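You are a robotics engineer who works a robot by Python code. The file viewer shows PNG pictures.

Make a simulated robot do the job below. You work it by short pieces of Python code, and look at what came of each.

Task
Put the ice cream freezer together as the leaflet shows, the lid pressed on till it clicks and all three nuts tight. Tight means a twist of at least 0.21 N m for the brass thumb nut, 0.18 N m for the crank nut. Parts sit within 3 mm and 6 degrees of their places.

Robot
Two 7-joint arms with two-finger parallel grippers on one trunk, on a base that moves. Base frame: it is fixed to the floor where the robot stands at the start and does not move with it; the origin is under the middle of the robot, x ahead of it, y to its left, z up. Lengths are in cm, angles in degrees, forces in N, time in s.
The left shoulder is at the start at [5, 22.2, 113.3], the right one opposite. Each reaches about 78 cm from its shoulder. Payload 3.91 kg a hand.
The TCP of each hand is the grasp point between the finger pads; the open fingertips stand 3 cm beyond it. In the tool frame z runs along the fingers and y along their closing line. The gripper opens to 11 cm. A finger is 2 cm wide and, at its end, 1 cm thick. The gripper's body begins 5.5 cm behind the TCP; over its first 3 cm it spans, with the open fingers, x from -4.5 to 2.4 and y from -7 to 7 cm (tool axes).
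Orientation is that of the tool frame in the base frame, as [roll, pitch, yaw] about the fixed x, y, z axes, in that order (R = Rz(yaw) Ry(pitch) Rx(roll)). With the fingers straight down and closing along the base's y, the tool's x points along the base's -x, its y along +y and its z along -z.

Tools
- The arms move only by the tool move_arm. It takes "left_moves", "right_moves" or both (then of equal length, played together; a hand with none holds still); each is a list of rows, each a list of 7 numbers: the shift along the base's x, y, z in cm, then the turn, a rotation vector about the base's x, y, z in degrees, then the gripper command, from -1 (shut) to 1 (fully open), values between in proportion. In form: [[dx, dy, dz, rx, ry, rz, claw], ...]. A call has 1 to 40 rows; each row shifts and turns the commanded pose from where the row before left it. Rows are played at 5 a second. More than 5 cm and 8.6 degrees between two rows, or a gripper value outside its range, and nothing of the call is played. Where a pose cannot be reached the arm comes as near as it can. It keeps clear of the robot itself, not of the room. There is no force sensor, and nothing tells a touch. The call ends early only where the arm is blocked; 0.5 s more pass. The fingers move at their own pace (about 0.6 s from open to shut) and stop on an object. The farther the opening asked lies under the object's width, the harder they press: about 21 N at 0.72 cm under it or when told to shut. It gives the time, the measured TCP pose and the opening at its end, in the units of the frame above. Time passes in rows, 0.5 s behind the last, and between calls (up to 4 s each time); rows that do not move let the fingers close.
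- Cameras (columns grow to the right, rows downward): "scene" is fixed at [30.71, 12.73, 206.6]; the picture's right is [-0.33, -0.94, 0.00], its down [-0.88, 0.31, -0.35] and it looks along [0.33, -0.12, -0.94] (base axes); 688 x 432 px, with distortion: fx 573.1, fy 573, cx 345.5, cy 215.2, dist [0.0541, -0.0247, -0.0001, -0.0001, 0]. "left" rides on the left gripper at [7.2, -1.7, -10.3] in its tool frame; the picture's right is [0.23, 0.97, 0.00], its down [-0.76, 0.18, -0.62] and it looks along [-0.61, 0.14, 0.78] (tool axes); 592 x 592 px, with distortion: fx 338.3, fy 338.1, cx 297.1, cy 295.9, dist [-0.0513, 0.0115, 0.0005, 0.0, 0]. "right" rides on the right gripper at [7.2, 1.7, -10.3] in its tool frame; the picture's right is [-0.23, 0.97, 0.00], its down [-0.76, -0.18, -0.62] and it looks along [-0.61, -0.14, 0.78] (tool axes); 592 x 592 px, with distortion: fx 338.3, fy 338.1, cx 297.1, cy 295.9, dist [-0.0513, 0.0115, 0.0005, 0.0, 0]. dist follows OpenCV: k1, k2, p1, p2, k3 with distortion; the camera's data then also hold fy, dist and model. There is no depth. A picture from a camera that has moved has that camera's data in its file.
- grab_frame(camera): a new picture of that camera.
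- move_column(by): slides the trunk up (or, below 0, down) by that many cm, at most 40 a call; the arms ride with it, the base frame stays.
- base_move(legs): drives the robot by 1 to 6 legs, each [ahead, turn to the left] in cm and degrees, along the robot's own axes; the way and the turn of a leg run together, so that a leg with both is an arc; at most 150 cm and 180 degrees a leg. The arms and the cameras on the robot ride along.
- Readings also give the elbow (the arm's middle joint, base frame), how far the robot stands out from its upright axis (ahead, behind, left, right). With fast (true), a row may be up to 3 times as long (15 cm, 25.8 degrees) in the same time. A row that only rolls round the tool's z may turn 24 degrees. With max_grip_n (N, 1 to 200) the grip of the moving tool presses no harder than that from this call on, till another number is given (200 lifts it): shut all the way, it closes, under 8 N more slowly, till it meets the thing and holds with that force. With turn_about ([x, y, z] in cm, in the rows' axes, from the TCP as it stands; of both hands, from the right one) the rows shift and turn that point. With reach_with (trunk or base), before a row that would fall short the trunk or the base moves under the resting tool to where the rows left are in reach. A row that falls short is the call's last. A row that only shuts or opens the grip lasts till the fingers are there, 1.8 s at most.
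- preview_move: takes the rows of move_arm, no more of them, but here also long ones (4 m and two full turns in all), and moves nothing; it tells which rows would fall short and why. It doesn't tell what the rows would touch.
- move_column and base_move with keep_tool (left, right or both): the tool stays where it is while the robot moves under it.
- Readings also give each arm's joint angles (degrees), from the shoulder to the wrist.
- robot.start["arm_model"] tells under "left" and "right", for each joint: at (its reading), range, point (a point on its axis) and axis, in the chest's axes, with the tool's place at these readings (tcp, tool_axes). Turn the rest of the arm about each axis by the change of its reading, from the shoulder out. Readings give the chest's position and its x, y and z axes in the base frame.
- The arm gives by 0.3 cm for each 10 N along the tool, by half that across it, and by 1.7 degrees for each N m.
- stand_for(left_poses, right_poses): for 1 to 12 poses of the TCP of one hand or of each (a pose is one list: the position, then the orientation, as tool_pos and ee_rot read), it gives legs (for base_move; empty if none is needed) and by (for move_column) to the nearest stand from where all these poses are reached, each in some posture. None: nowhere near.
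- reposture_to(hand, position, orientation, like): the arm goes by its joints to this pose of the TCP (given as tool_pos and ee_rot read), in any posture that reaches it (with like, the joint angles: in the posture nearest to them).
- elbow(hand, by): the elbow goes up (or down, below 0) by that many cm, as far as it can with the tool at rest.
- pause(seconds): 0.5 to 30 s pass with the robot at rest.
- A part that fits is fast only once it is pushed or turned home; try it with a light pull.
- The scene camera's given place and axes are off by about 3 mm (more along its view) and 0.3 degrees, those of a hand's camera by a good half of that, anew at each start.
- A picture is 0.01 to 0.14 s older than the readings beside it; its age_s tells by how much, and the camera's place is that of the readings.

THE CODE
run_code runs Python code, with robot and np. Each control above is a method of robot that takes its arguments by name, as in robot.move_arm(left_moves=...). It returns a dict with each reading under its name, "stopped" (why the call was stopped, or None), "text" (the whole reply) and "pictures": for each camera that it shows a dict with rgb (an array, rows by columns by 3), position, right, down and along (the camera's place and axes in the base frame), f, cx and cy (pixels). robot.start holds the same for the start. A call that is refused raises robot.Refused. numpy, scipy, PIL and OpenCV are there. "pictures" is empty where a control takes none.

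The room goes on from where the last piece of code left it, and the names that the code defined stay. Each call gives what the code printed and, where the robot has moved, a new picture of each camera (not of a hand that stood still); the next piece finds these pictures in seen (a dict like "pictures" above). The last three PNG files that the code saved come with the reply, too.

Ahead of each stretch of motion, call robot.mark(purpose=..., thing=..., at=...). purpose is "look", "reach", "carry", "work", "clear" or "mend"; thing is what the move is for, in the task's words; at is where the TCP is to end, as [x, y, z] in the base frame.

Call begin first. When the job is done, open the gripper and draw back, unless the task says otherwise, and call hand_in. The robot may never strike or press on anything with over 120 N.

Request:
begin()

```text
The code runs in /workdir/runs/start0.
t: 0.0
left_tool_pos: [25.94, 10.18, 130.67]
left_ee_rot: [-179.9, 0.1, -179.9]
left_grip_width: 10.99
left_joint angles: [146.8, 28.8, -85.5, 91.3, -34.7, 115.2, -101.8]
left_elbow: [19.87, 34.79, 136.14]
right_tool_pos: [26.69, -8.17, 126.49]
right_ee_rot: [180.0, -0.1, -180.0]
right_grip_width: 10.99
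right_joint angles: [131.1, 26.1, -71.1, 98.4, -43.2, 115.2, -90.0]
right_elbow: [25.66, -33.37, 132.05]
trunk travel left (down, up): [-37.5, 10.7]
robot x, y, heading: [0.19, 0.18, -0.2]
stands out: [32.4, 29.3, 41.0, 40.2]
chest position: [0.03, 0.05, 113.35]
chest axes: [[1.0, 0.0, 0.0], [0.0, 1.0, 0.0], [0.0, 0.0, 1.0]]
at 0 s; pictures: scene, right, left
```

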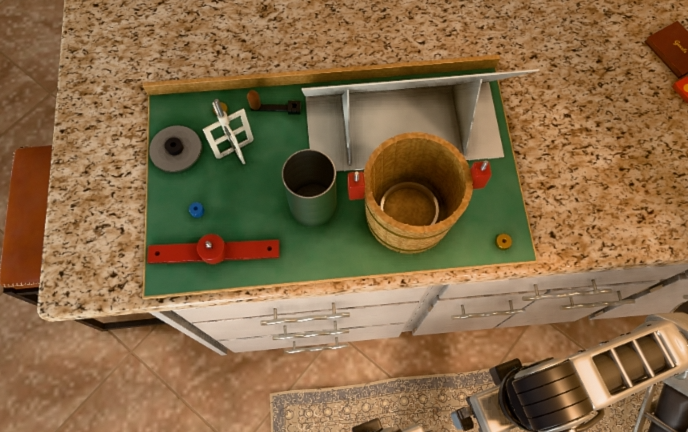

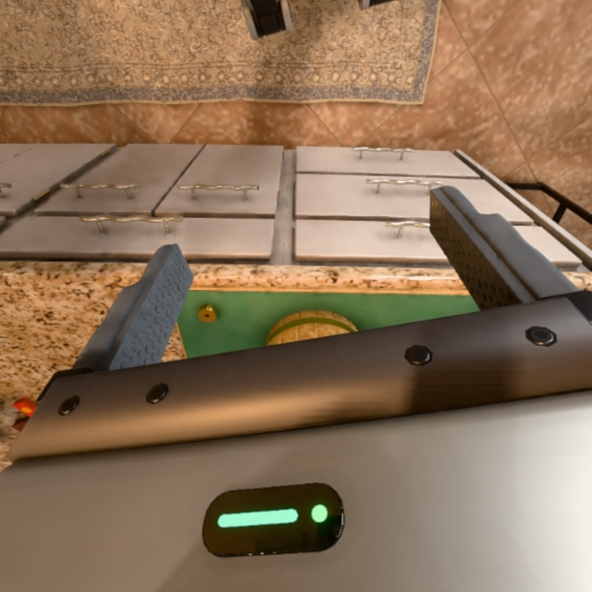

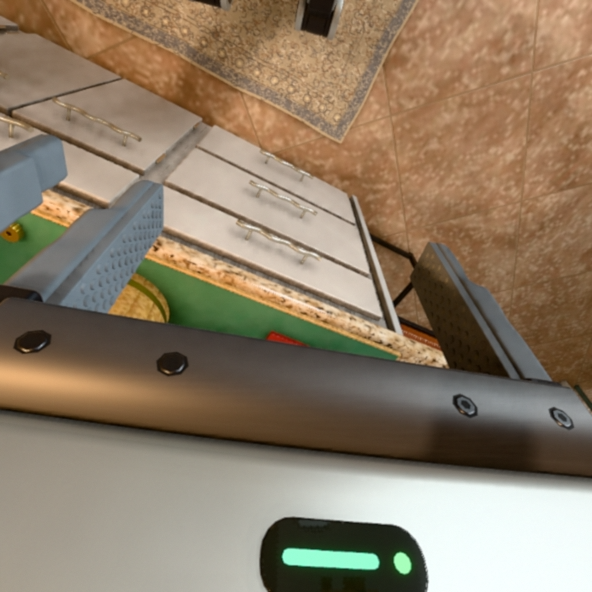

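```python
import cv2, json
from PIL import Image
print(robot.start.keys())
for k,v in robot.start.items():
    if k!='pictures': print(k, v)
P=robot.start['pictures']
for k in P:
    print(k,{a:b for a,b in P[k].items() if a!='rgb'})
def crop(rgb,x0,y0,x1,y1,s,name):
    im=Image.fromarray(rgb[y0:y1,x0:x1]).resize((int((x1-x0)*s),int((y1-y0)*s)),Image.BICUBIC); im.save(name)
sc=P['scene']['rgb']
crop(sc,130,60,350,310,4.5,'a.png')
crop(sc,290,40,560,290,4.5,'b.png')
```

```text
dict_keys(['stopped', 'text', 't', 'left_tool_pos', 'left_ee_rot', 'left_grip_width', 'left_joint angles', 'left_elbow', 'right_tool_pos', 'right_ee_rot', 'right_grip_width', 'right_joint angles', 'right_elbow', 'trunk travel left (down, up)', 'robot x, y, heading', 'stands out', 'chest position', 'chest axes', 'pictures', 'arm_model'])
stopped None
text t: 0.0
left_tool_pos: [25.94, 10.18, 130.67]
left_ee_rot: [-179.9, 0.1, -179.9]
left_grip_width: 10.99
left_joint angles: [146.8, 28.8, -85.5, 91.3, -34.7, 115.2, -101.8]
left_elbow: [19.87, 34.79, 136.14]
right_tool_pos: [26.69, -8.17, 126.49]
right_ee_rot: [180.0, -0.1, -180.0]
right_grip_width: 10.99
right_joint angles: [131.1, 26.1, -71.1, 98.4, -43.2, 115.2, -90.0]
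right_elbow: [25.66, -33.37, 132.05]
trunk travel left (down, up): [-37.5, 10.7]
robot x, y, heading: [0.19, 0.18, -0.2]
stands out: [32.4, 29.3, 41.0, 40.2]
chest position: [0.03, 0.05, 113.35]
chest axes: [[1.0, 0.0, 0.0], [0.0, 1.0, 0.0], [0.0, 0.0, 1.0]]
t 0.0
left_tool_pos [25.94, 10.18, 130.67]
left_ee_rot [-179.9, 0.1, -179.9]
left_grip_width 10.99
left_joint angles [146.8, 28.8, -85.5, 91.3, -34.7, 115.2, -101.8]
left_elbow [19.87, 34.79, 136.14]
right_tool_pos [26.69, -8.17, 126.49]
right_ee_rot [180.0, -0.1, -180.0]
right_grip_width 10.99
right_joint angles [131.1, 26.1, -71.1, 98.4, -43.2, 115.2, -90.0]
right_elbow [25.66, -33.37, 132.05]
trunk travel left (down, up) [-37.5, 10.7]
robot x, y, heading [0.19, 0.18, -0.2]
stands out [32.4, 29.3, 41.0, 40.2]
chest position [0.03, 0.05, 113.35]
chest axes [[1.0, 0.0, 0.0], [0.0, 1.0, 0.0], [0.0, 0.0, 1.0]]
arm_model {'left': {'at': [146.79, 28.78, -85.53, 91.33, -34.73, 115.16, -101.82], 'range': [[-66.0, 170.0], [-23.0, 147.0], [-147.0, 147.0], [2.0, 144.0], [-164.0, 164.0], [-115.0, 115.0], [-172.0, 172.0]], 'point': [[5.0, 15.78, 0.0], [5.0, 22.22, 0.0], [9.29, 26.52, 6.55], [19.68, 34.8, 22.71], [22.37, 27.57, 28.13], [26.02, 10.24, 36.5], [26.03, 10.23, 31.0]], 'axis': [[0.0, -1.0, 0.0], [-0.8366, 0.0, 0.5478], [-0.4801, -0.4814, -0.7333], [0.8546, -0.0683, -0.5147], [-0.1865, 0.8848, -0.427], [0.9784, 0.2065, 0.0005], [-0.0009, 0.0019, 1.0]], 'slides': [False, False, False, False, False, False, False], 'tcp': [26.04, 10.21, 17.5], 'tool_axes': [[-1.0, -0.0017, -0.0009], [-0.0017, 1.0, -0.0019], [0.0009, -0.0019, -1.0]]}, 'right': {'at': [131.08, 26.08, -71.08, 98.44, -43.18, 115.16, -89.99], 'range': [[-66.0, 170.0], [-23.0, 147.0], [-147.0, 147.0], [2.0, 144.0], [-164.0, 164.0], [-115.0, 115.0], [-172.0, 172.0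]], 'point': [[5.0, -15.78, 0.0], [5.0, -22.22, 0.0], [11.04, -26.15, 5.27], [25.35, -33.61, 18.6], [26.72, -25.89, 23.84], [26.71, -8.16, 32.17], [26.71, -8.16, 26.67]], 'axis': [[0.0, -1.0, 0.0], [0.6572, 0.0, -0.7537], [0.677, -0.4396, 0.5903], [-0.7291, -0.2912, 0.6194], [-0.0001, 0.905, 0.4254], [-1.0, -0.0002, 0.0002], [-0.0002, 0.0003, -1.0]], 'slides': [False, False, False, False, False, False, False], 'tcp': [26.71, -8.16, 13.17], 'tool_axes': [[-1.0, 0.0001, 0.0002], [0.0001, 1.0, 0.0003], [-0.0002, 0.0003, -1.0]]}}
scene {'position': array([ 30.71,  12.73, 206.6 ]), 'right': array([-0.3345, -0.9424,  0.    ]), 'down': array([-0.8836,  0.3136, -0.3476]), 'along': array([ 0.3276, -0.1163, -0.9377]), 'f': 573.1, 'cx': 345.5, 'cy': 215.2, 'fy': 573.0, 'dist': array([ 0.0541, -0.0247, -0.0001, -0.0001,  0.    ]), 'model': 'radial', 'age_s': 0.076}
right {'position': array([ 19.31,  -6.63, 136.81]), 'right': array([0.2282, 0.9736, 0.0017]), 'down': array([ 0.7613, -0.1795,  0.623 ]), 'along': array([ 0.6069, -0.1409, -0.7822]), 'f': 338.3, 'cx': 297.1, 'cy': 295.9, 'fy': 338.1, 'dist': array([-0.0513,  0.0115,  0.0005,  0.    ,  0.    ]), 'model': 'radial', 'age_s': 0.101}
left {'position': array([ 18.69,   8.61, 141.27]), 'right': array([-0.227 ,  0.9739, -0.0029]), 'down': array([0.7613, 0.1793, 0.6231]), 'along': array([ 0.6073,  0.1393, -0.7822]), 'f': 338.3, 'cx': 297.1, 'cy': 295.9, 'fy': 338.1, 'dist': array([-0.0513,  0.0115,  0.0005,  0.    ,  0.    ]), 'model': 'radial', 'age_s': 0.093}
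at 0 s; pictures: a.png, b.png
```

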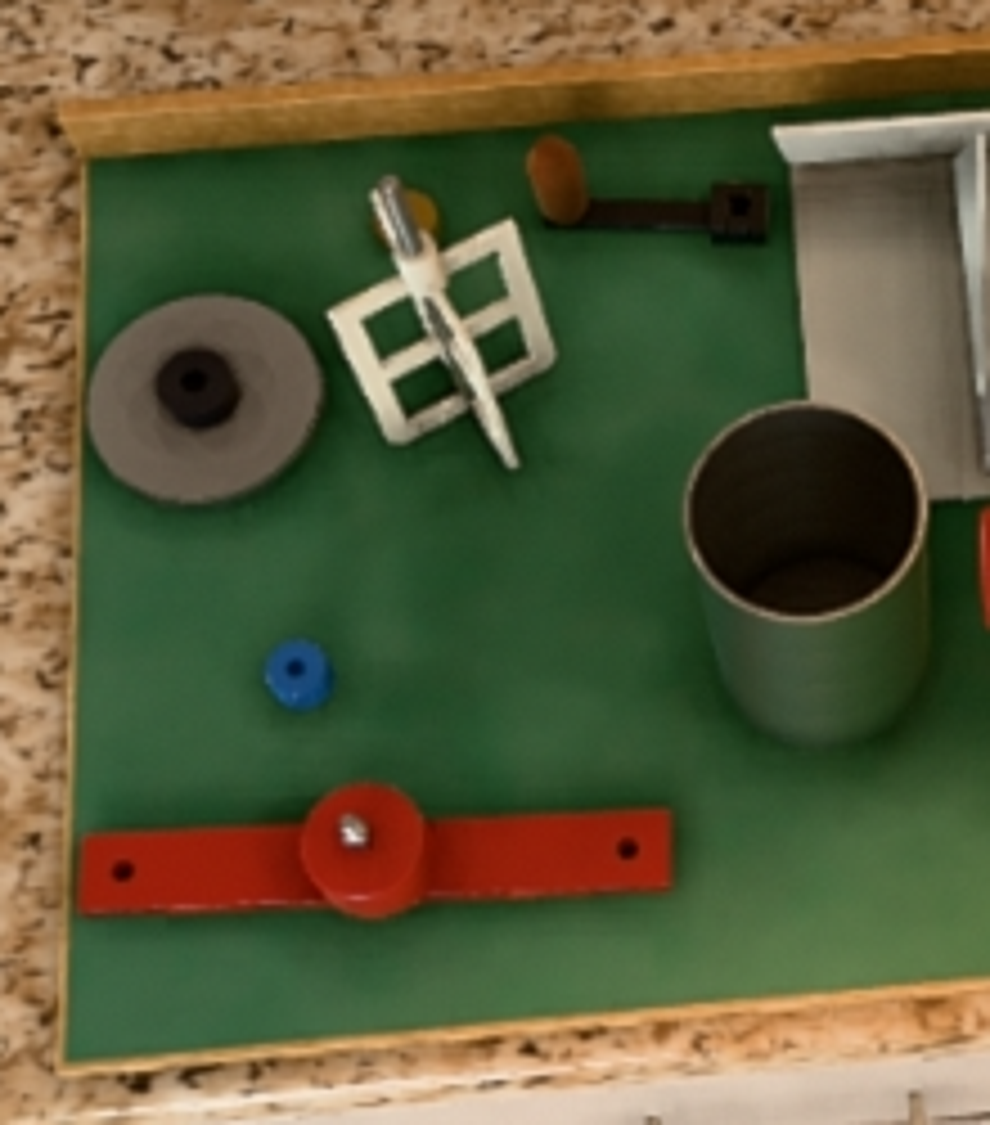

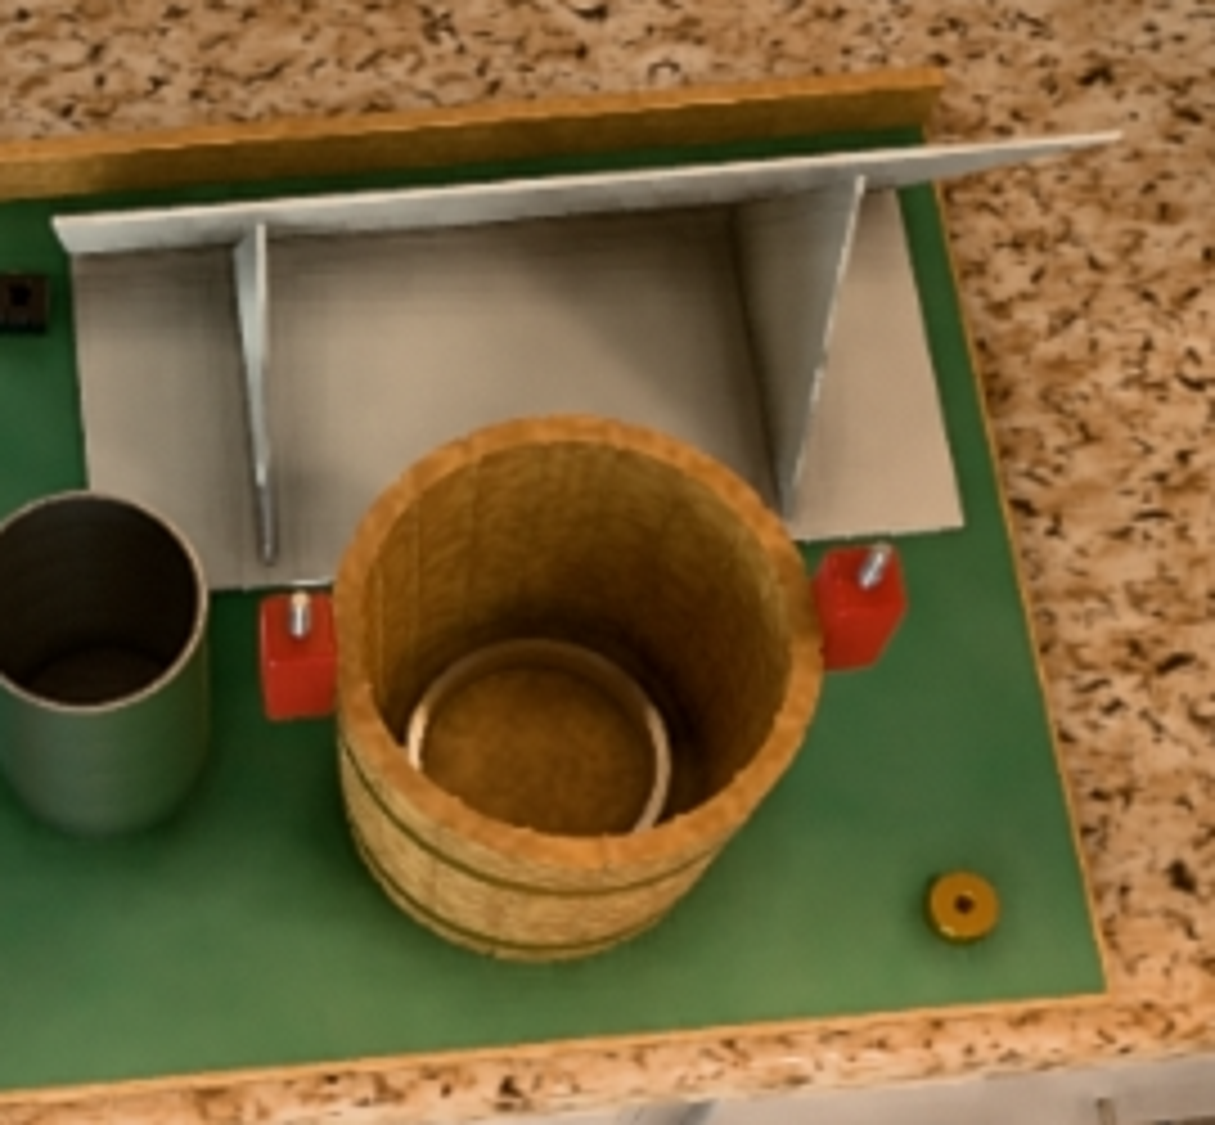

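```python
from scipy.spatial.transform import Rotation as Rot
from scipy.optimize import least_squares
np.set_printoptions(precision=2,suppress=True,linewidth=150)
def KD(c):
    return np.array([[c['f'],0,c['cx']],[0,c['fy'],c['cy']],[0,0,1.]]),np.array(c['dist'],float)
def Rc(c):
    M=np.array([c['right'],c['down'],c['along']],float)
    u,s,vt=np.linalg.svd(M); return u@vt
def ray(c,px):
    K,D=KD(c)
    p=cv2.undistortPointsIter(np.array([[px]],float),K,D,None,None,(3,50,1e-9))[0,0]
    d=Rc(c).T@np.array([p[0],p[1],1.]); return np.array(c['position'],float),d/np.linalg.norm(d)
def onz(c,px,z):
    o,d=ray(c,px); return o+d*(z-o[2])/d[2]
def proj(c,X):
    K,D=KD(c); X=np.atleast_2d(np.array(X,float))
    Y=(X-c['position'])@Rc(c).T
    p,_=cv2.projectPoints(Y,np.zeros(3),np.zeros(3),K,D); return p[:,0,:]
def tri(*obs):
    A=np.zeros((3,3));b=np.zeros(3)
    for c,px in obs:
        o,d=ray(c,px); M=np.eye(3)-np.outer(d,d); A+=M;b+=M@o
    X=np.linalg.solve(A,b)
    return X,[ (proj(c,X)[0]-px).round(1) for c,px in obs]
S0,R0,L0=P['scene'],P['right'],P['left']
crop(R0['rgb'],150,240,400,380,5,'a.png')
crop(L0['rgb'],0,180,450,400,3,'b.png')
print(tri((S0,(504,241)),(R0,(207,313))))
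print(tri((S0,(504,241)),(R0,(207,313)),(L0,(13,232))))
print(tri((S0,(144.5,297)),(L0,(398,358))))
```

```text
(array([ 54.23, -30.96,  91.95]), [array([ 0.8, -0.1]), array([ 0.9, -0.1])])
(array([ 53.85, -30.78,  92.8 ]), [array([1.9, 0.5]), array([0. , 1.3]), array([3. , 0.2])])
(array([67.34, 42.02, 93.41]), [array([ 0.5, -0.5]), array([ 0.6, -0.1])])
at 0 s; pictures: a.png, b.png
```

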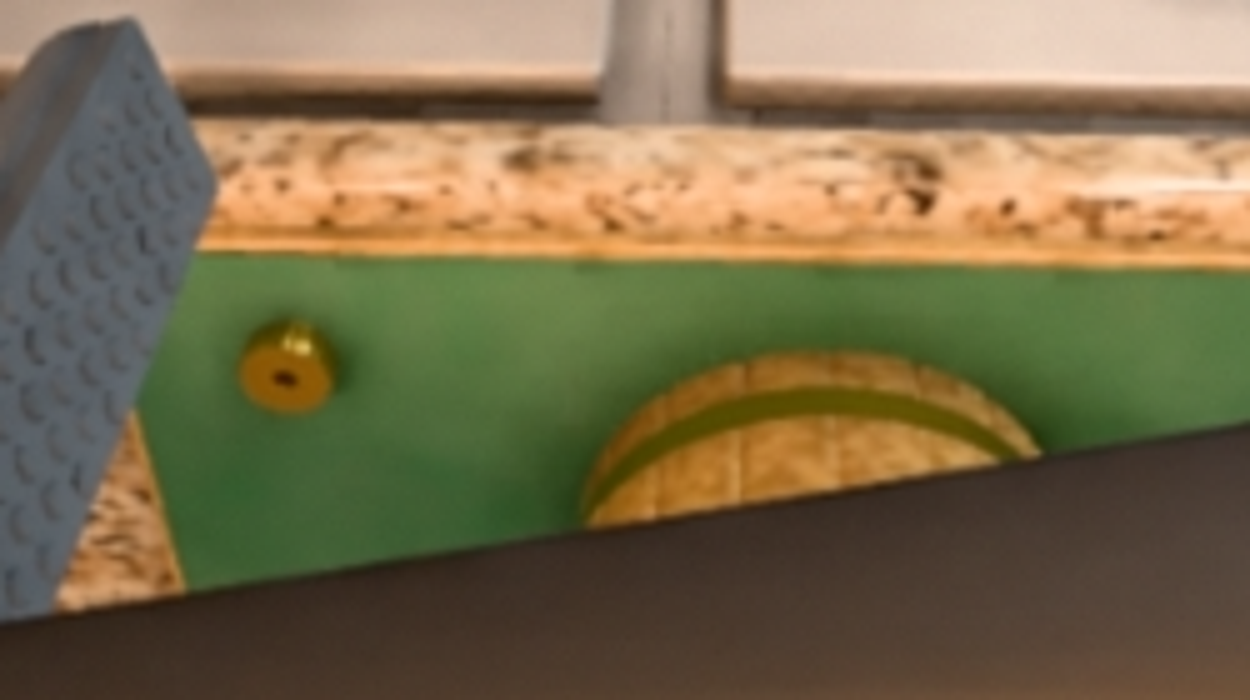

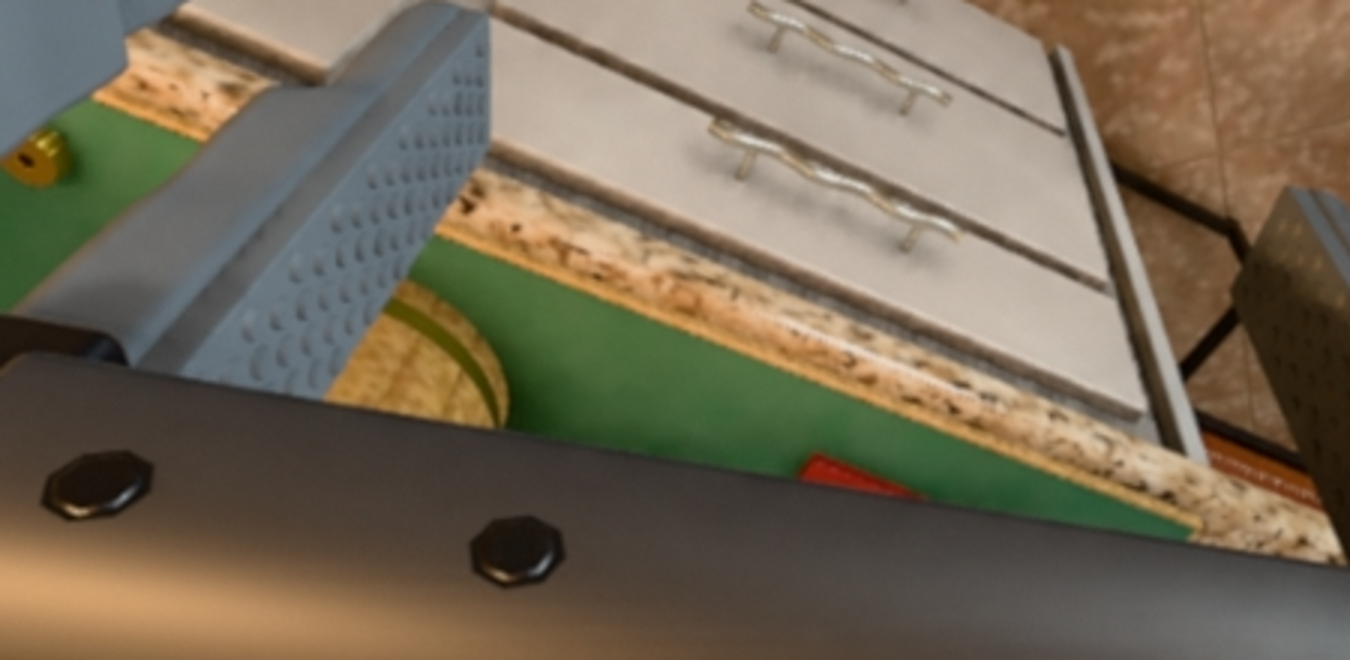

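```python
def ca(p): return (130+(p[0]+.5)/4.5-.5,60+(p[1]+.5)/4.5-.5)
def cb(p): return (290+(p[0]+.5)/4.5-.5,40+(p[1]+.5)/4.5-.5)
def cr(p): return (150+(p[0]+.5)/5-.5,240+(p[1]+.5)/5-.5)
def cl(p): return (0+(p[0]+.5)/3-.5,180+(p[1]+.5)/3-.5)
print('nut hole',tri((S0,cb((964,904))),(R0,cr((285,378))),(L0,cl((27,160)))))
print('mat corner',tri((S0,ca((66,1060))),(L0,cl((1193,530)))))
print('bar corner',tri((S0,ca((670,887))),(L0,cl((815,455)))))
z=92
for n,p in dict(matFL=ca((66,1060)),matBL=ca((88,160)),matFR=cb((1105,992)),matBR=cb((922,128)),standBL=cb((72,255)),standFL=cb((95,590)),standFR=cb((962,524)),standBR=cb((895,195)),
  blue=ca((298,682)),lid=ca((205,400)),dash=ca((455,370)),brass2=ca((408,220)),crank=ca((740,215)),knob=ca((562,210)),can=ca((820,660)),barL=ca((123,870)),barR=ca((628,849)),bucket=cb((540,760))).items():
    print(n,onz(S0,p,z))
for z in (100,105,110,115,120):
    print(z,onz(S0,cb((52,217)),z),onz(S0,cb((1122,133)),z), 'gusset',onz(S0,cb((262,226)),z),onz(S0,cb((862,177)),z))
for z in (104,106,108,110):
    print(z,'studs',onz(S0,cb((298,632)),z),onz(S0,cb((868,583)),z),'rim',onz(S0,cb((578,645)),z),'can',onz(S0,ca((806,510)),z))
```

```text
nut hole (array([ 53.64, -30.6 ,  93.7 ]), [array([2.8, 0.9]), array([-0.1,  1.5]), array([4.6, 0.9])])
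mat corner (array([68.03, 42.34, 92.31]), [array([ 0.2, -0.2]), array([ 0.2, -0. ])])
bar corner (array([66.61, 14.5 , 92.49]), [array([ 0.8, -0.4]), array([0.9, 0. ])])
matFL [68.11 42.45 92.  ]
matBL [113.46  31.11  92.  ]
matFR [ 48.38 -35.02  92.  ]
matBR [ 93.69 -46.62  92.  ]
standBL [101.36  -2.6   92.  ]
standFL [83.11  2.23 92.  ]
standFR [ 72.21 -38.99  92.  ]
standBR [ 90.47 -43.65  92.  ]
blue [82.28 28.26 92.  ]
lid [98.24 28.82 92.  ]
dash [95.78 16.82 92.  ]
brass2 [104.75  16.74  92.  ]
crank [99.47  0.81 92.  ]
knob [102.74   9.24  92.  ]
can [75.09  4.64 92.  ]
barL [75.95 38.09 92.  ]
barR [69.14 15.98 92.  ]
bucket [ 67.6  -14.93  92.  ]
100 [ 98.74  -1.28 100.  ] [ 85.76 -51.35 100.  ] gusset [ 94.92 -10.59 100.  ] [ 87.75 -38.64 100.  ]
105 [ 95.55  -0.62 105.  ] [ 83.18 -48.35 105.  ] gusset [ 91.9  -9.5 105. ] [ 85.08 -36.23 105.  ]
110 [ 92.36   0.03 110.  ] [ 80.6  -45.34 110.  ] gusset [ 88.89  -8.41 110.  ] [ 82.4  -33.82 110.  ]
115 [ 89.17   0.69 115.  ] [ 78.02 -42.34 115.  ] gusset [ 85.88  -7.31 115.  ] [ 79.73 -31.41 115.  ]
120 [ 85.98   1.35 120.  ] [ 75.43 -39.33 120.  ] gusset [ 82.87  -6.22 120.  ] [ 77.05 -29.01 120.  ]
104 studs [ 72.78  -4.35 104.  ] [ 66.64 -28.54 104.  ] rim [ 68.14 -15.56 104.  ] can [ 77.3    3.85 104.  ]
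106 studs [ 71.96  -4.01 106.  ] [ 65.94 -27.73 106.  ] rim [ 67.41 -15.   106.  ] can [ 76.39   4.02 106.  ]
108 studs [ 71.14  -3.68 108.  ] [ 65.24 -26.93 108.  ] rim [ 66.68 -14.45 108.  ] can [ 75.49   4.19 108.  ]
110 studs [ 70.32  -3.35 110.  ] [ 64.54 -26.12 110.  ] rim [ 65.95 -13.9  110.  ] can [ 74.58   4.37 110.  ]
at 0 s; pictures: none, as the robot has not moved
```

```python
crop(R0['rgb'],180,0,460,120,4,'a.png')
crop(L0['rgb'],130,0,410,120,4,'b.png')
crop(sc,330,290,688,432,3.5,'c.png')
for px in [(268,38),(250,38),(292,28),(375,5)]:
    print(px,[onz(R0,px,z) for z in (0,8,16)])
for px in [(318,33),(300,30),(338,35),(210,5)]:
    print(px,[onz(L0,px,z) for z in (0,8,16)])
th=np.radians(-14.3); U=np.array([np.cos(th),np.sin(th),0]); V=np.array([-np.sin(th),np.cos(th),0]); Z=np.array([0,0,1.])
M=np.array([U,V,Z])
def uv(p): return M@np.array(p,float)
def xy(p): return M.T@np.array(p,float)
for px in [(40,318),(300,296),(686,262),(60,5),(45,200)]:
    print('edge',px,uv(onz(S0,px,91)))
print('handle',[ (uv(t[0]),t[1]) for t in [tri((S0,(264,322)),(L0,(320,259))),tri((S0,(348,313)),(L0,(237,222)))]])
for px in [(150,104),(380,104),(20,143),(400,149)]:
    print('floor',px,uv(onz(R0,px,0)))
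```

```text
(268, 38) [array([ 18.1 , -15.89,   0.  ]), array([ 18.17, -15.35,   8.  ]), array([ 18.24, -14.81,  16.  ])]
(250, 38) [array([ 16.72, -21.62,   0.  ]), array([ 16.88, -20.75,   8.  ]), array([ 17.03, -19.87,  16.  ])]
(292, 28) [array([17.32, -7.62,  0.  ]), array([17.44, -7.56,  8.  ]), array([17.55, -7.5 , 16.  ])]
(375, 5) [array([17.4 , 19.14,  0.  ]), array([17.51, 17.64,  8.  ]), array([17.63, 16.13, 16.  ])]
(318, 33) [array([16.8 , 14.96,  0.  ]), array([16.91, 14.6 ,  8.  ]), array([17.01, 14.24, 16.  ])]
(300, 30) [array([17.38,  8.88,  0.  ]), array([17.45,  8.87,  8.  ]), array([17.53,  8.85, 16.  ])]
(338, 35) [array([15.77, 21.65,  0.  ]), array([15.94, 20.91,  8.  ]), array([16.11, 20.17, 16.  ])]
(210, 5) [array([ 17.38, -21.09,   0.  ]), array([ 17.45, -19.4 ,   8.  ]), array([ 17.53, -17.72,  16.  ])]
edge (40, 318) [53.11 78.54 91.  ]
edge (300, 296) [52.62 26.86 91.  ]
edge (686, 262) [ 52.67 -52.8   91.  ]
edge (60, 5) [130.19  80.43  91.  ]
edge (45, 200) [78.64 79.86 91.  ]
handle [(array([50.82, 36.52, 75.23]), [array([-0.7,  0.6]), array([-0.9,  0.1])]), (array([51.59, 16.74, 73.56]), [array([ 1.3, -0.4]), array([1.4, 0.3])])]
floor (150, 104) [ 41.38 -54.27   0.  ]
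floor (380, 104) [40.15 28.88  0.  ]
floor (20, 143) [  54.78 -109.02    0.  ]
floor (400, 149) [55.58 39.23  0.  ]
at 0 s; pictures: a.png, b.png, c.png
```

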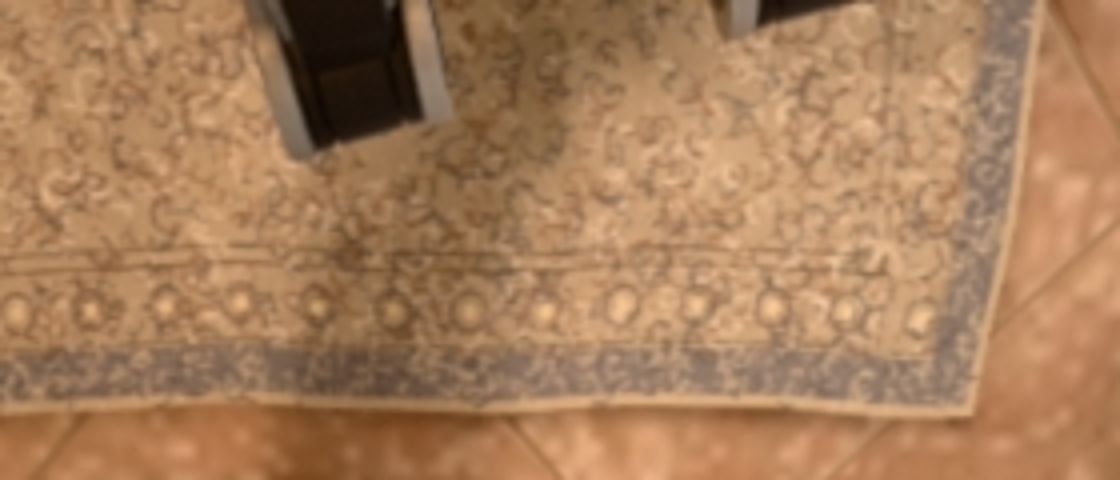

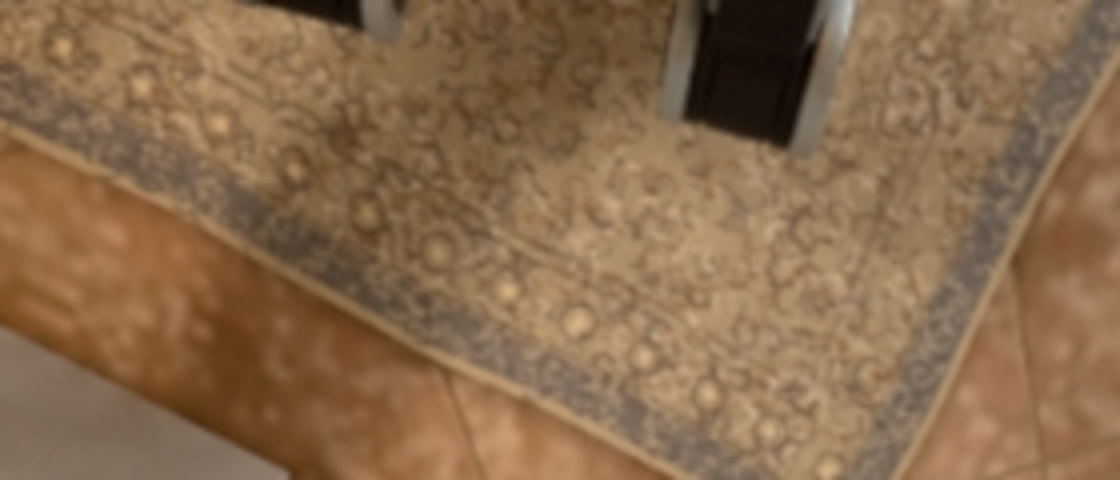

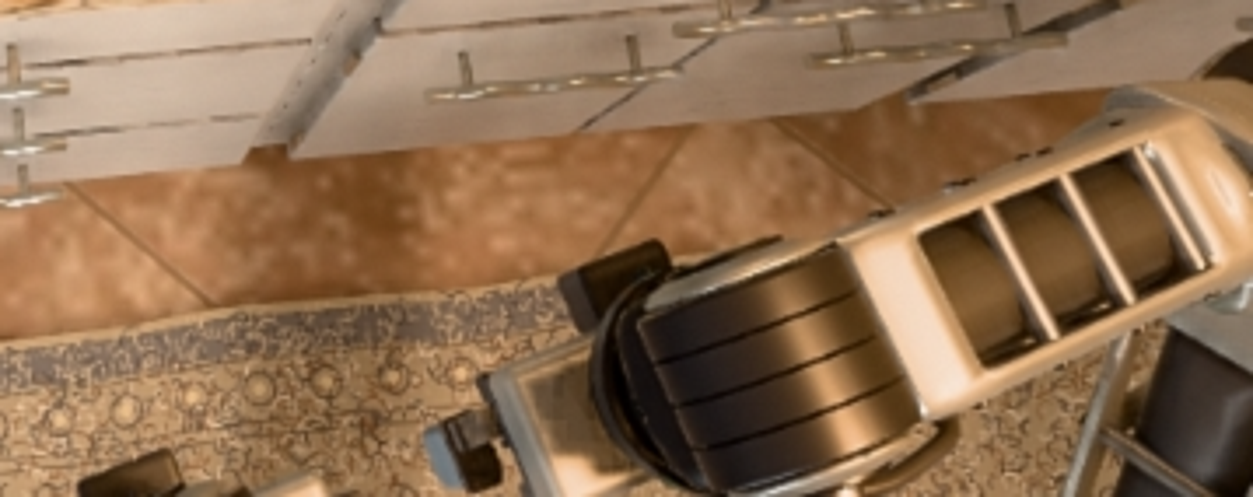

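```python
AM=robot.start['arm_model']
def fk(side,q):
    m=AM[side]; Rr=np.eye(3); t=np.zeros(3); pts=[]
    for i in range(7):
        a=np.array(m['axis'][i]);a=a/np.linalg.norm(a); p=np.array(m['point'][i])
        pts.append(Rr@p+t)
        Ri=Rot.from_rotvec(a*np.radians(q[i]-m['at'][i])).as_matrix()
        t=Rr@(p-Ri@p)+t; Rr=Rr@Ri
    return Rr@np.array(m['tcp'])+t, Rr@np.array(m['tool_axes']).T, np.array(pts)
def ik(side,p,Rt,q0,w=0.003):
    m=AM[side]; lo,hi=np.array(m['range']).T
    q0=np.clip(np.array(q0,float),lo+.5,hi-.5)
    def f(q):
        a,b,_=fk(side,q)
        return np.r_[a-p,Rot.from_matrix(b@Rt.T).as_rotvec()*20,w*(q-q0)]
    r=least_squares(f,q0,bounds=(lo,hi)); e=f(r.x)
    return r.x,np.linalg.norm(e[:3]),np.degrees(np.linalg.norm(e[3:6])/20)
RD=np.diag([-1.,1,-1])
def Rz(a): return Rot.from_euler('z',a,degrees=True).as_matrix()
def Ry(a): return Rot.from_euler('y',a,degrees=True).as_matrix()
def Rx(a): return Rot.from_euler('x',a,degrees=True).as_matrix()
# orientation in the mat frame: yaw about vertical, then tilt forward (fingers toward +u)
def Om(yaw=0,tilt=0,az=0): return Rz(az)@Ry(-tilt)@Rz(-az)@Rz(yaw)@RD
def test(side,st,p,Rt,q0=None):
    q0=q0 if q0 is not None else [80,30,-50,70,-40,70,0]
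    q,e,a=ik(side,np.array(p)-np.array(st),Rt,q0)
    return q.round(0),round(e,2),round(a,1),'elbow',(fk(side,q)[2][3]+st).round(0)
for v0 in (12,16):
  print('v0',v0)
  for n,side,p,o,zc in [('can','left',(71.6,23,106),Om(0),113),('can hi','left',(69.2,2.2,126),Om(-30),124),('bucket','left',(69.2,2.2,108),Om(-30),120),
    ('dash','left',(88.7,40,110),Om(0),124),('dash hi','left',(69.2,2.2,133),Om(-30),124),('lid','left',(88,52,97),Om(0),113),('brass2','left',(96.8,42,95.5),Om(0,20),113),
    ('crank','left',(96,25.4,95.5),Om(0,22),113),('bar','left',(63.6,44,97),Om(90),113),('bar-','left',(63.6,44,97),Om(-90),113),('bar on','left',(69.2,2.2,115),Om(-90),120),('blue','left',(72.7,47.7,95.5),Om(0),113),
    ('brass1','right',(60,-16.5,95.5),Om(0),113),('look','right',(90,2,123),Om(170,5),124),('look','right',(90,2,123),Om(-167,5),124)]:
    print(n,test(side,np.array([29.5,v0,zc]),p,o))
```

```text
v0 12
can (array([  96.,   32.,  -74.,  100.,  -82.,  107., -109.]), np.float64(0.0), np.float64(0.0), 'elbow', array([ 61.,  48., 116.]))
can hi (array([ 111.,   -8.,  -75.,   64.,  -76.,  109., -132.]), np.float64(0.0), np.float64(0.0), 'elbow', array([ 62.,  28., 135.]))
bucket (array([  98.,   -3.,  -86.,   79.,  -82.,   95., -127.]), np.float64(0.0), np.float64(0.0), 'elbow', array([ 64.,  30., 124.]))
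dash (array([  95.,   31.,  -90.,   50.,  -89.,   95., -160.]), np.float64(0.01), np.float64(0.0), 'elbow', array([ 61.,  48., 126.]))
dash hi (array([ 121.,  -13.,  -74.,   49.,  -71.,  115., -140.]), np.float64(0.01), np.float64(0.0), 'elbow', array([ 59.,  26., 139.]))
lid (array([  94.,   41.,  -91.,   47.,  -90.,   91., -172.]), np.float64(0.69), np.float64(2.6), 'elbow', array([ 58.,  52., 114.]))
brass2 (array([  91.,   28.,  -92.,   40.,  -93.,   70., -167.]), np.float64(0.01), np.float64(0.0), 'elbow', array([ 62.,  46., 113.]))
crank (array([  93.,   14.,  -98.,   48.,  -96.,   69., -144.]), np.float64(0.0), np.float64(0.0), 'elbow', array([ 64.,  40., 114.]))
bar (array([ 72.,  78., -64., 124., -88.,  99., -44.]), np.float64(0.0), np.float64(0.0), 'elbow', array([ 42.,  63., 111.]))
bar- (array([ 73.,  78., -65., 124., -88.,  99., 136.]), np.float64(0.0), np.float64(0.0), 'elbow', array([ 42.,  63., 111.]))
bar on (array([ 127.,   -7., -110.,   74.,  -47.,   81.,  160.]), np.float64(0.0), np.float64(0.0), 'elbow', array([ 58.,  29., 137.]))
blue (array([  79.,   68.,  -73.,  100.,  -93.,   97., -148.]), np.float64(0.0), np.float64(0.0), 'elbow', array([ 47.,  61., 111.]))
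brass1 (array([  70.,   78.,  -65.,  135.,  -89.,   97., -124.]), np.float64(0.0), np.float64(0.0), 'elbow', array([ 42., -39., 111.]))
look (array([109.,   0., -93.,  25., -82., 102.,  35.]), np.float64(0.01), np.float64(0.0), 'elbow', array([ 63.,  -8., 134.]))
look (array([109.,   0., -92.,  25., -82., 102.,  12.]), np.float64(0.01), np.float64(0.0), 'elbow', array([ 63.,  -8., 134.]))
v0 16
can (array([  97.,   25.,  -76.,   97.,  -81.,  106., -106.]), np.float64(0.0), np.float64(0.0), 'elbow', array([ 62.,  49., 117.]))
can hi (array([ 113.,  -17.,  -77.,   53.,  -75.,  108., -136.]), np.float64(0.01), np.float64(0.0), 'elbow', array([ 60.,  28., 136.]))
bucket (array([  99.,  -12.,  -87.,   69.,  -82.,   94., -129.]), np.float64(0.0), np.float64(0.0), 'elbow', array([ 63.,  30., 125.]))
dash (array([  95.,   27.,  -90.,   52.,  -88.,   95., -155.]), np.float64(0.01), np.float64(0.0), 'elbow', array([ 62.,  50., 126.]))
dash hi (array([ 125.,  -23.,  -79.,   33.,  -68.,  114., -146.]), np.float64(0.02), np.float64(0.1), 'elbow', array([ 56.,  25., 140.]))
lid (array([  93.,   37.,  -90.,   47.,  -90.,   93., -171.]), np.float64(0.01), np.float64(0.0), 'elbow', array([ 59.,  55., 114.]))
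brass2 (array([  92.,   25.,  -94.,   43.,  -93.,   70., -161.]), np.float64(0.01), np.float64(0.0), 'elbow', array([ 62.,  49., 114.]))
crank (array([  94.,    8.,  -99.,   44.,  -95.,   69., -142.]), np.float64(0.01), np.float64(0.0), 'elbow', array([ 64.,  40., 115.]))
bar (array([ 74.,  72., -66., 127., -88., 100., -36.]), np.float64(0.0), np.float64(0.0), 'elbow', array([ 45.,  66., 111.]))
bar- (array([ 75.,  72., -67., 127., -88., 100., 144.]), np.float64(0.0), np.float64(0.0), 'elbow', array([ 45.,  66., 111.]))
bar on (array([ 124.,  -14., -107.,   63.,  -49.,   85.,  161.]), np.float64(0.0), np.float64(0.0), 'elbow', array([ 58.,  29., 135.]))
blue (array([  80.,   64.,  -74.,  104.,  -93.,   97., -141.]), np.float64(0.0), np.float64(0.0), 'elbow', array([ 49.,  64., 111.]))
brass1 (array([  68.,   86.,  -63.,  132.,  -88.,   94., -134.]), np.float64(0.0), np.float64(0.0), 'elbow', array([ 39., -36., 112.]))
look (array([109.,   8., -92.,  33., -82., 102.,  35.]), np.float64(0.0), np.float64(0.0), 'elbow', array([ 63.,  -8., 134.]))
look (array([109.,   8., -92.,  33., -83., 102.,  12.]), np.float64(0.0), np.float64(0.0), 'elbow', array([ 63.,  -8., 134.]))
at 0 s; pictures: none, as the robot has not moved
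```

```python
robot.mark(purpose="reach",thing="ice cream freezer parts on the counter",at=[56,-10,136.5])
r=robot.move_column(by=10)
print(r['text'])
r=robot.base_move(legs=[[14,21],[17.8,-35.1]])
print(r['text'])
x,y,h=r['robot x, y, heading']; print(uv([x,y,0]),h+14.3)
```

```text
t: 1.8
left_tool_pos: [26.02, 10.2, 140.71]
left_ee_rot: [-179.9, 0.0, -179.9]
left_grip_width: 10.99
left_joint angles: [146.8, 28.6, -85.4, 90.8, -34.7, 115.5, -101.8]
left_elbow: [19.78, 34.73, 145.58]
right_tool_pos: [26.81, -8.21, 136.27]
right_ee_rot: [180.0, -0.1, -180.0]
right_grip_width: 10.99
right_joint angles: [131.0, 25.9, -70.8, 98.1, -43.2, 115.5, -90.0]
right_elbow: [25.24, -33.63, 141.73]
trunk travel left (down, up): [-47.5, 0.7]
robot x, y, heading: [0.19, 0.18, -0.2]
stands out: [32.5, 29.3, 41.0, 40.1]
chest position: [0.07, -0.05, 123.09]
chest axes: [[1.0, 0.0, -0.0002], [0.0, 1.0, 0.0], [0.0002, 0.0, 1.0]]
t: 8.7
left_tool_pos: [48.03, 16.16, 140.77]
left_ee_rot: [-179.9, 0.1, -176.5]
left_grip_width: 10.99
left_joint angles: [146.8, 28.5, -85.3, 90.8, -34.8, 115.5, -101.8]
left_elbow: [40.34, 40.26, 145.86]
right_tool_pos: [49.91, -2.03, 136.31]
right_ee_rot: [179.9, 0.0, -176.6]
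right_grip_width: 10.99
right_joint angles: [131.1, 25.9, -70.8, 98.0, -43.2, 115.6, -89.9]
right_elbow: [49.96, -27.67, 141.69]
trunk travel left (down, up): [-47.3, 1.0]
robot x, y, heading: [22.79, 4.58, 3.2]
stands out: [32.4, 29.3, 40.9, 40.1]
chest position: [22.64, 4.62, 123.09]
chest axes: [[0.9982, 0.0597, 0.0], [-0.0597, 0.9982, 0.0], [0.0, 0.0, 1.0]]
stopped in leg 2: the robot was blocked (the scanner: something stands in the base's way); the commanded pose is now the measured one
[20.95 10.07  0.  ] 17.5
at 9 s; pictures: scene, right, left
```

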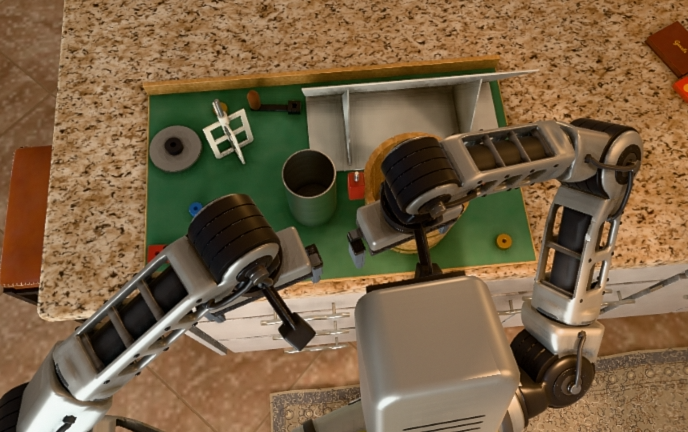

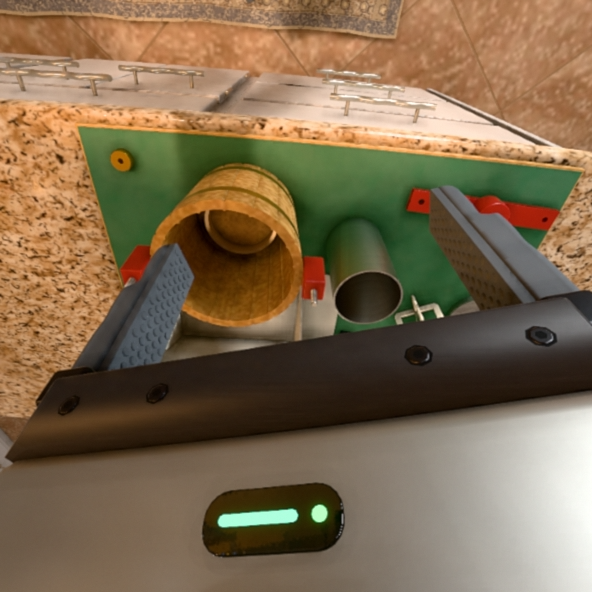

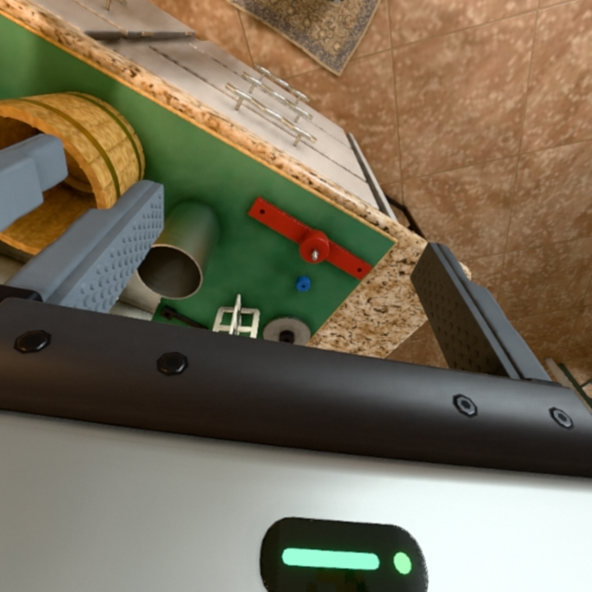

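```python
S1,R1,L1=seen['scene'],seen['right'],seen['left']
crop(R1['rgb'],0,0,460,130,3,'a.png')
crop(R1['rgb'],60,110,460,360,3.5,'b.png')
crop(L1['rgb'],120,170,420,360,4.5,'c.png')
```

```text
at 9 s; pictures: a.png, b.png, c.png
```

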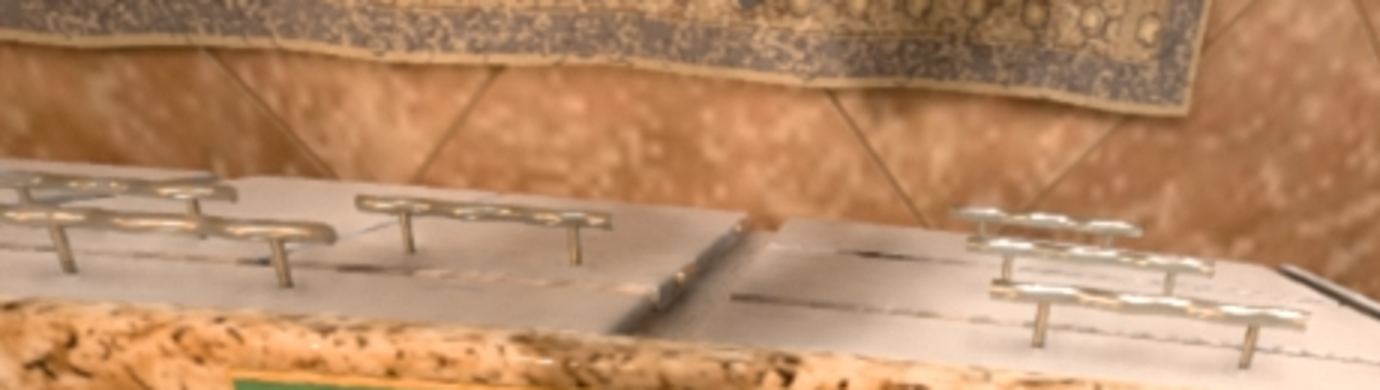

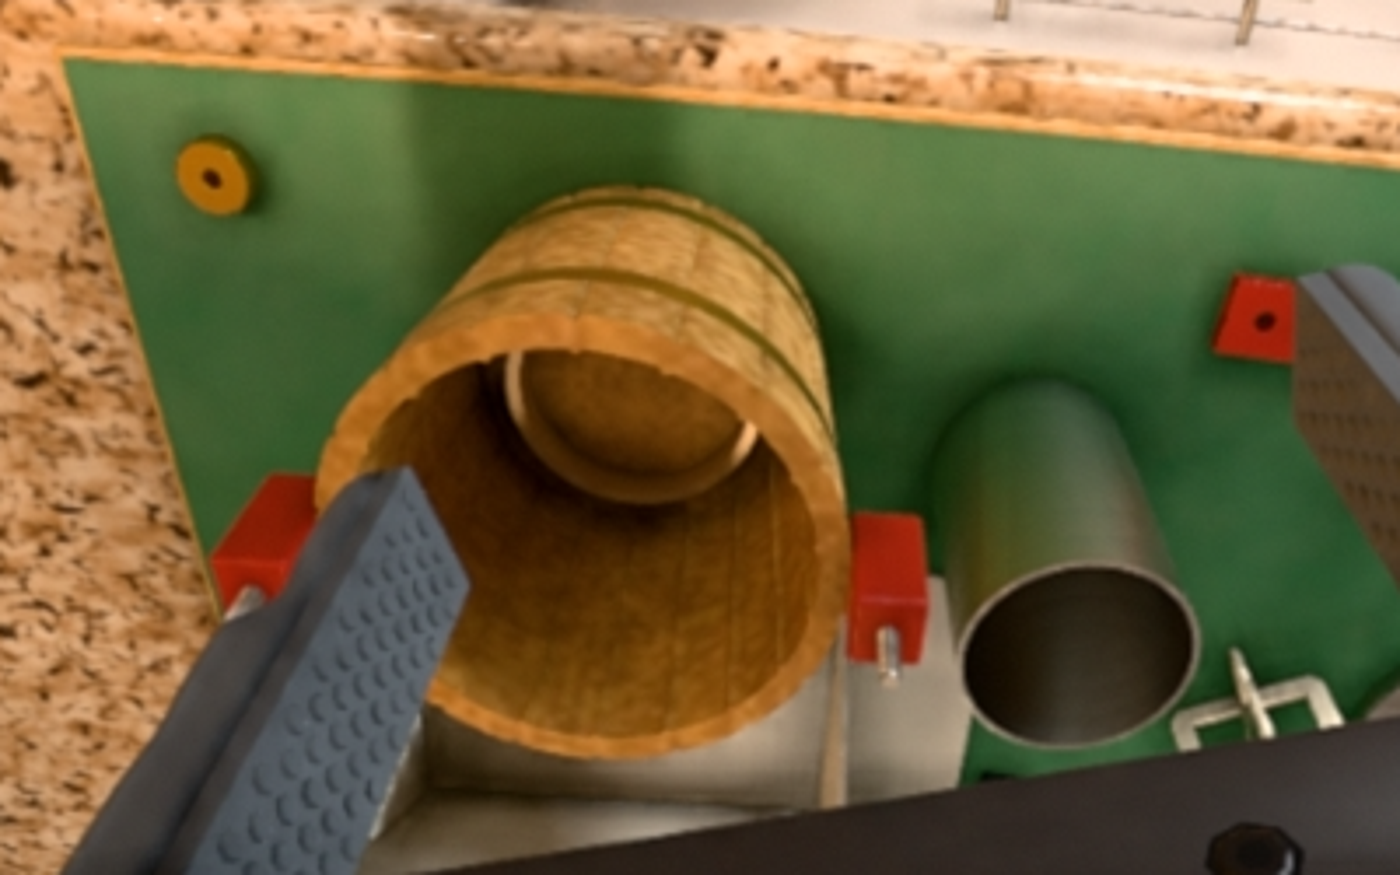

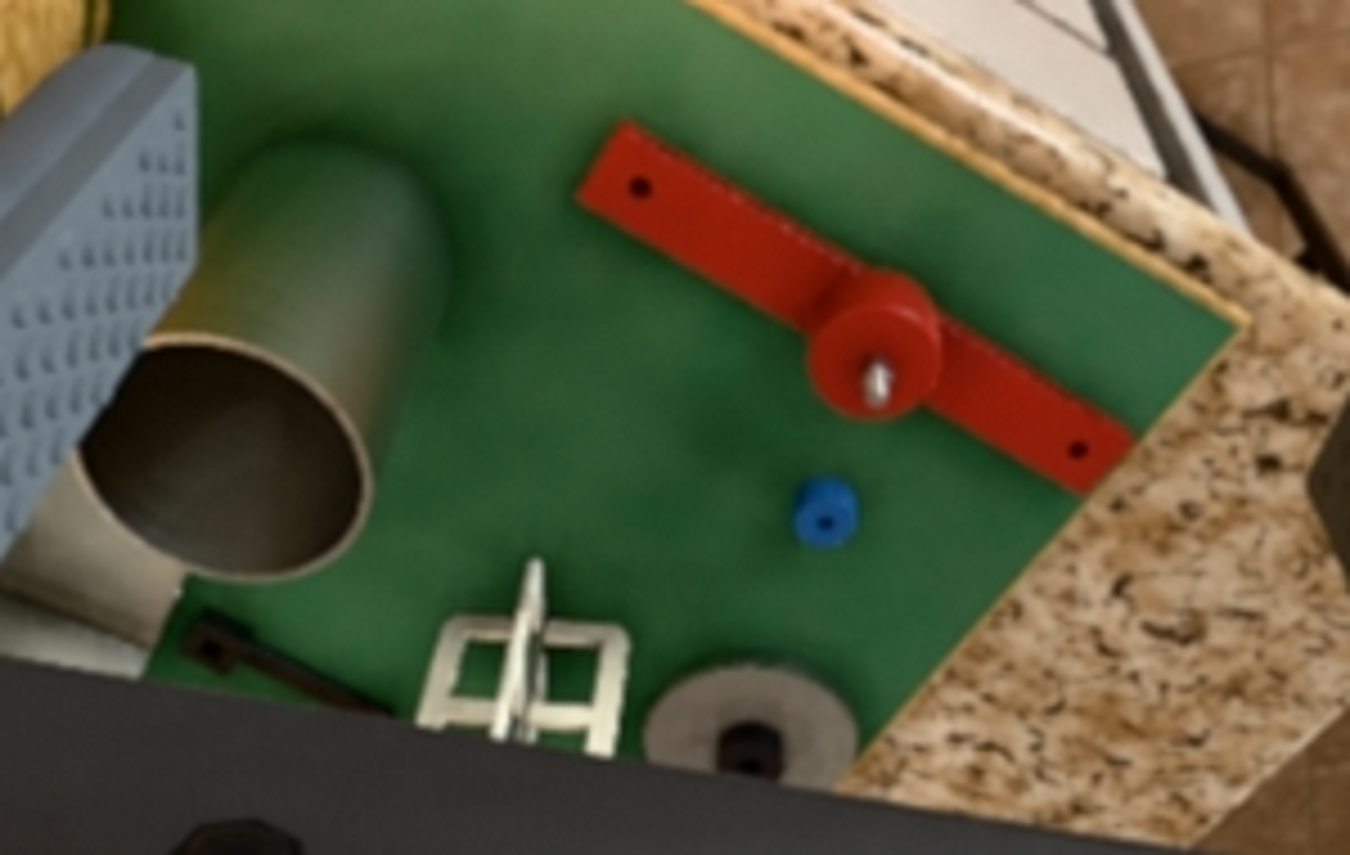

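```python
def C(x0,y0,s): return lambda p:(x0+(p[0]+.5)/s-.5,y0+(p[1]+.5)/s-.5)
ra=C(0,0,3); rb=C(60,110,3.5); lc=C(120,170,4.5); s3=C(330,290,3.5)
def T(n,*o):
    X,e=tri(*o); print(n,uv(X),[tuple(x) for x in np.array(e).tolist()]); return X
T('handle top L',(S0,(262,322.5)),(R1,ra((1305,322))),(L1,(316,140)))
T('handle top R',(S0,(349,313)),(R1,ra((992,288))),(L1,(226,86)))
T('handle low L',(S0,(286,351)),(R1,ra((1142,231))))
T('handle door',(S0,s3((427,96))),(R1,ra((611,222))))
T('handle door',(S0,s3((683,72))),(R1,ra((356,202))))
T('nut1',(S0,cb((964,904))),(R1,rb((212,178))))
T('matFR',(S0,cb((1105,992))),(R1,rb((65,58))))
T('matFL',(S0,ca((66,1060))),(L1,lc((1240,325))),(R1,(581,172)))
T('barRhole',(S0,ca((628,849))),(L1,lc((640,187))),(R1,rb((1265,321))))
T('barLhole',(S0,ca((123,870))),(L1,lc((1078,449))),(R1,(545,219)))
T('barstud top',(S0,ca((350,826))),(L1,lc((878,395))))
T('blue',(S0,ca((296,668))),(L1,lc((826,522))))
T('lidhole',(S0,ca((194,379))),(L1,lc((748,768))))
T('crankhole',(S0,ca((740,204))),(L1,lc((208,649))))
T('can',(S0,ca((806,510))),(L1,lc((224,458))),(R1,rb((1080,655))))
T('studL base',(S0,cb((298,632))),(R1,rb((888,635))))
T('studL top',(S0,cb((300,597))),(R1,rb((890,682))))
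```

```text
handle top L [50.16 36.64 75.55] [(0.7, 2.8), (-0.0, 0.3), (-1.0, 2.9)]
handle top R [49.84 16.57 79.01] [(2.0, 2.7), (1.1, 1.6), (-0.1, 2.5)]
handle low L [49.83 35.71 28.53] [(0.7, 1.2), (0.4, 1.5)]
handle door [48.29 -6.64 74.59] [(0.3, -0.2), (0.4, -0.2)]
handle door [ 49.36 -25.98  66.33] [(-0.7, 1.5), (-0.9, 1.9)]
nut1 [ 58.95 -15.56  94.86] [(0.8, 2.2), (1.1, 3.3)]
matFR [ 54.57 -21.2   94.01] [(0.2, 2.2), (0.4, 3.3)]
matFL [55.09 58.04 91.68] [(0.1, 2.5), (-0.9, 2.0), (-0.8, 0.4)]
barRhole [62.36 32.22 92.79] [(1.3, 1.9), (1.4, 2.2), (-1.2, 1.1)]
barLhole [63.49 55.4  92.74] [(0.1, 2.1), (0.1, 1.4), (-1.4, 1.0)]
barstud top [64.11 44.54 95.63] [(-0.1, 0.1), (-0.1, 0.0)]
blue [73.76 47.97 91.29] [(0.0, -0.0), (0.0, -0.0)]
lidhole [88.29 52.08 93.92] [(0.5, -0.3), (0.5, 0.0)]
crankhole [96.16 24.76 92.96] [(2.2, 0.1), (1.9, 1.1)]
can [ 71.67  22.43 108.04] [(1.6, 1.9), (3.0, 1.9), (-1.9, 1.8)]
studL base [ 68.52  14.15 111.09] [(0.2, -0.2), (0.3, -0.2)]
studL top [ 68.97  14.12 113.39] [(-0.1, 0.1), (-0.1, 0.1)]
at 9 s; pictures: none, as the robot has not moved
```

```python
robot.mark(purpose="reach",thing="ice cream freezer parts on the counter",at=[52,-10,136.3])
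r=robot.base_move(legs=[[2.5,-17.5],[2.8,0]])
print(r['text'])
x,y,h=r['robot x, y, heading']; print(uv([x,y,0]),h+14.3)
```

```text
t: 11.4
left_tool_pos: [49.03, 15.25, 140.77]
left_ee_rot: [-179.8, 0.1, -179.0]
left_grip_width: 10.99
left_joint angles: [146.8, 28.5, -85.3, 90.8, -34.8, 115.5, -101.8]
left_elbow: [42.07, 39.7, 145.82]
right_tool_pos: [49.93, -3.3, 136.35]
right_ee_rot: [180.0, 0.0, -179.1]
right_grip_width: 10.99
right_joint angles: [131.1, 25.9, -70.8, 98.0, -43.2, 115.6, -89.9]
right_elbow: [49.07, -28.99, 141.7]
trunk travel left (down, up): [-47.3, 1.0]
robot x, y, heading: [22.62, 4.61, 0.7]
stands out: [32.4, 29.3, 40.9, 40.1]
chest position: [23.06, 4.56, 123.03]
chest axes: [[0.9999, 0.0159, 0.0], [-0.0159, 0.9999, 0.0], [0.0, 0.0, 1.0]]
stopped in leg 1: the robot was blocked (the scanner: something stands in the base's way); the commanded pose is now the measured one
[20.78 10.05  0.  ] 15.0
at 11 s; pictures: scene, right, left
```

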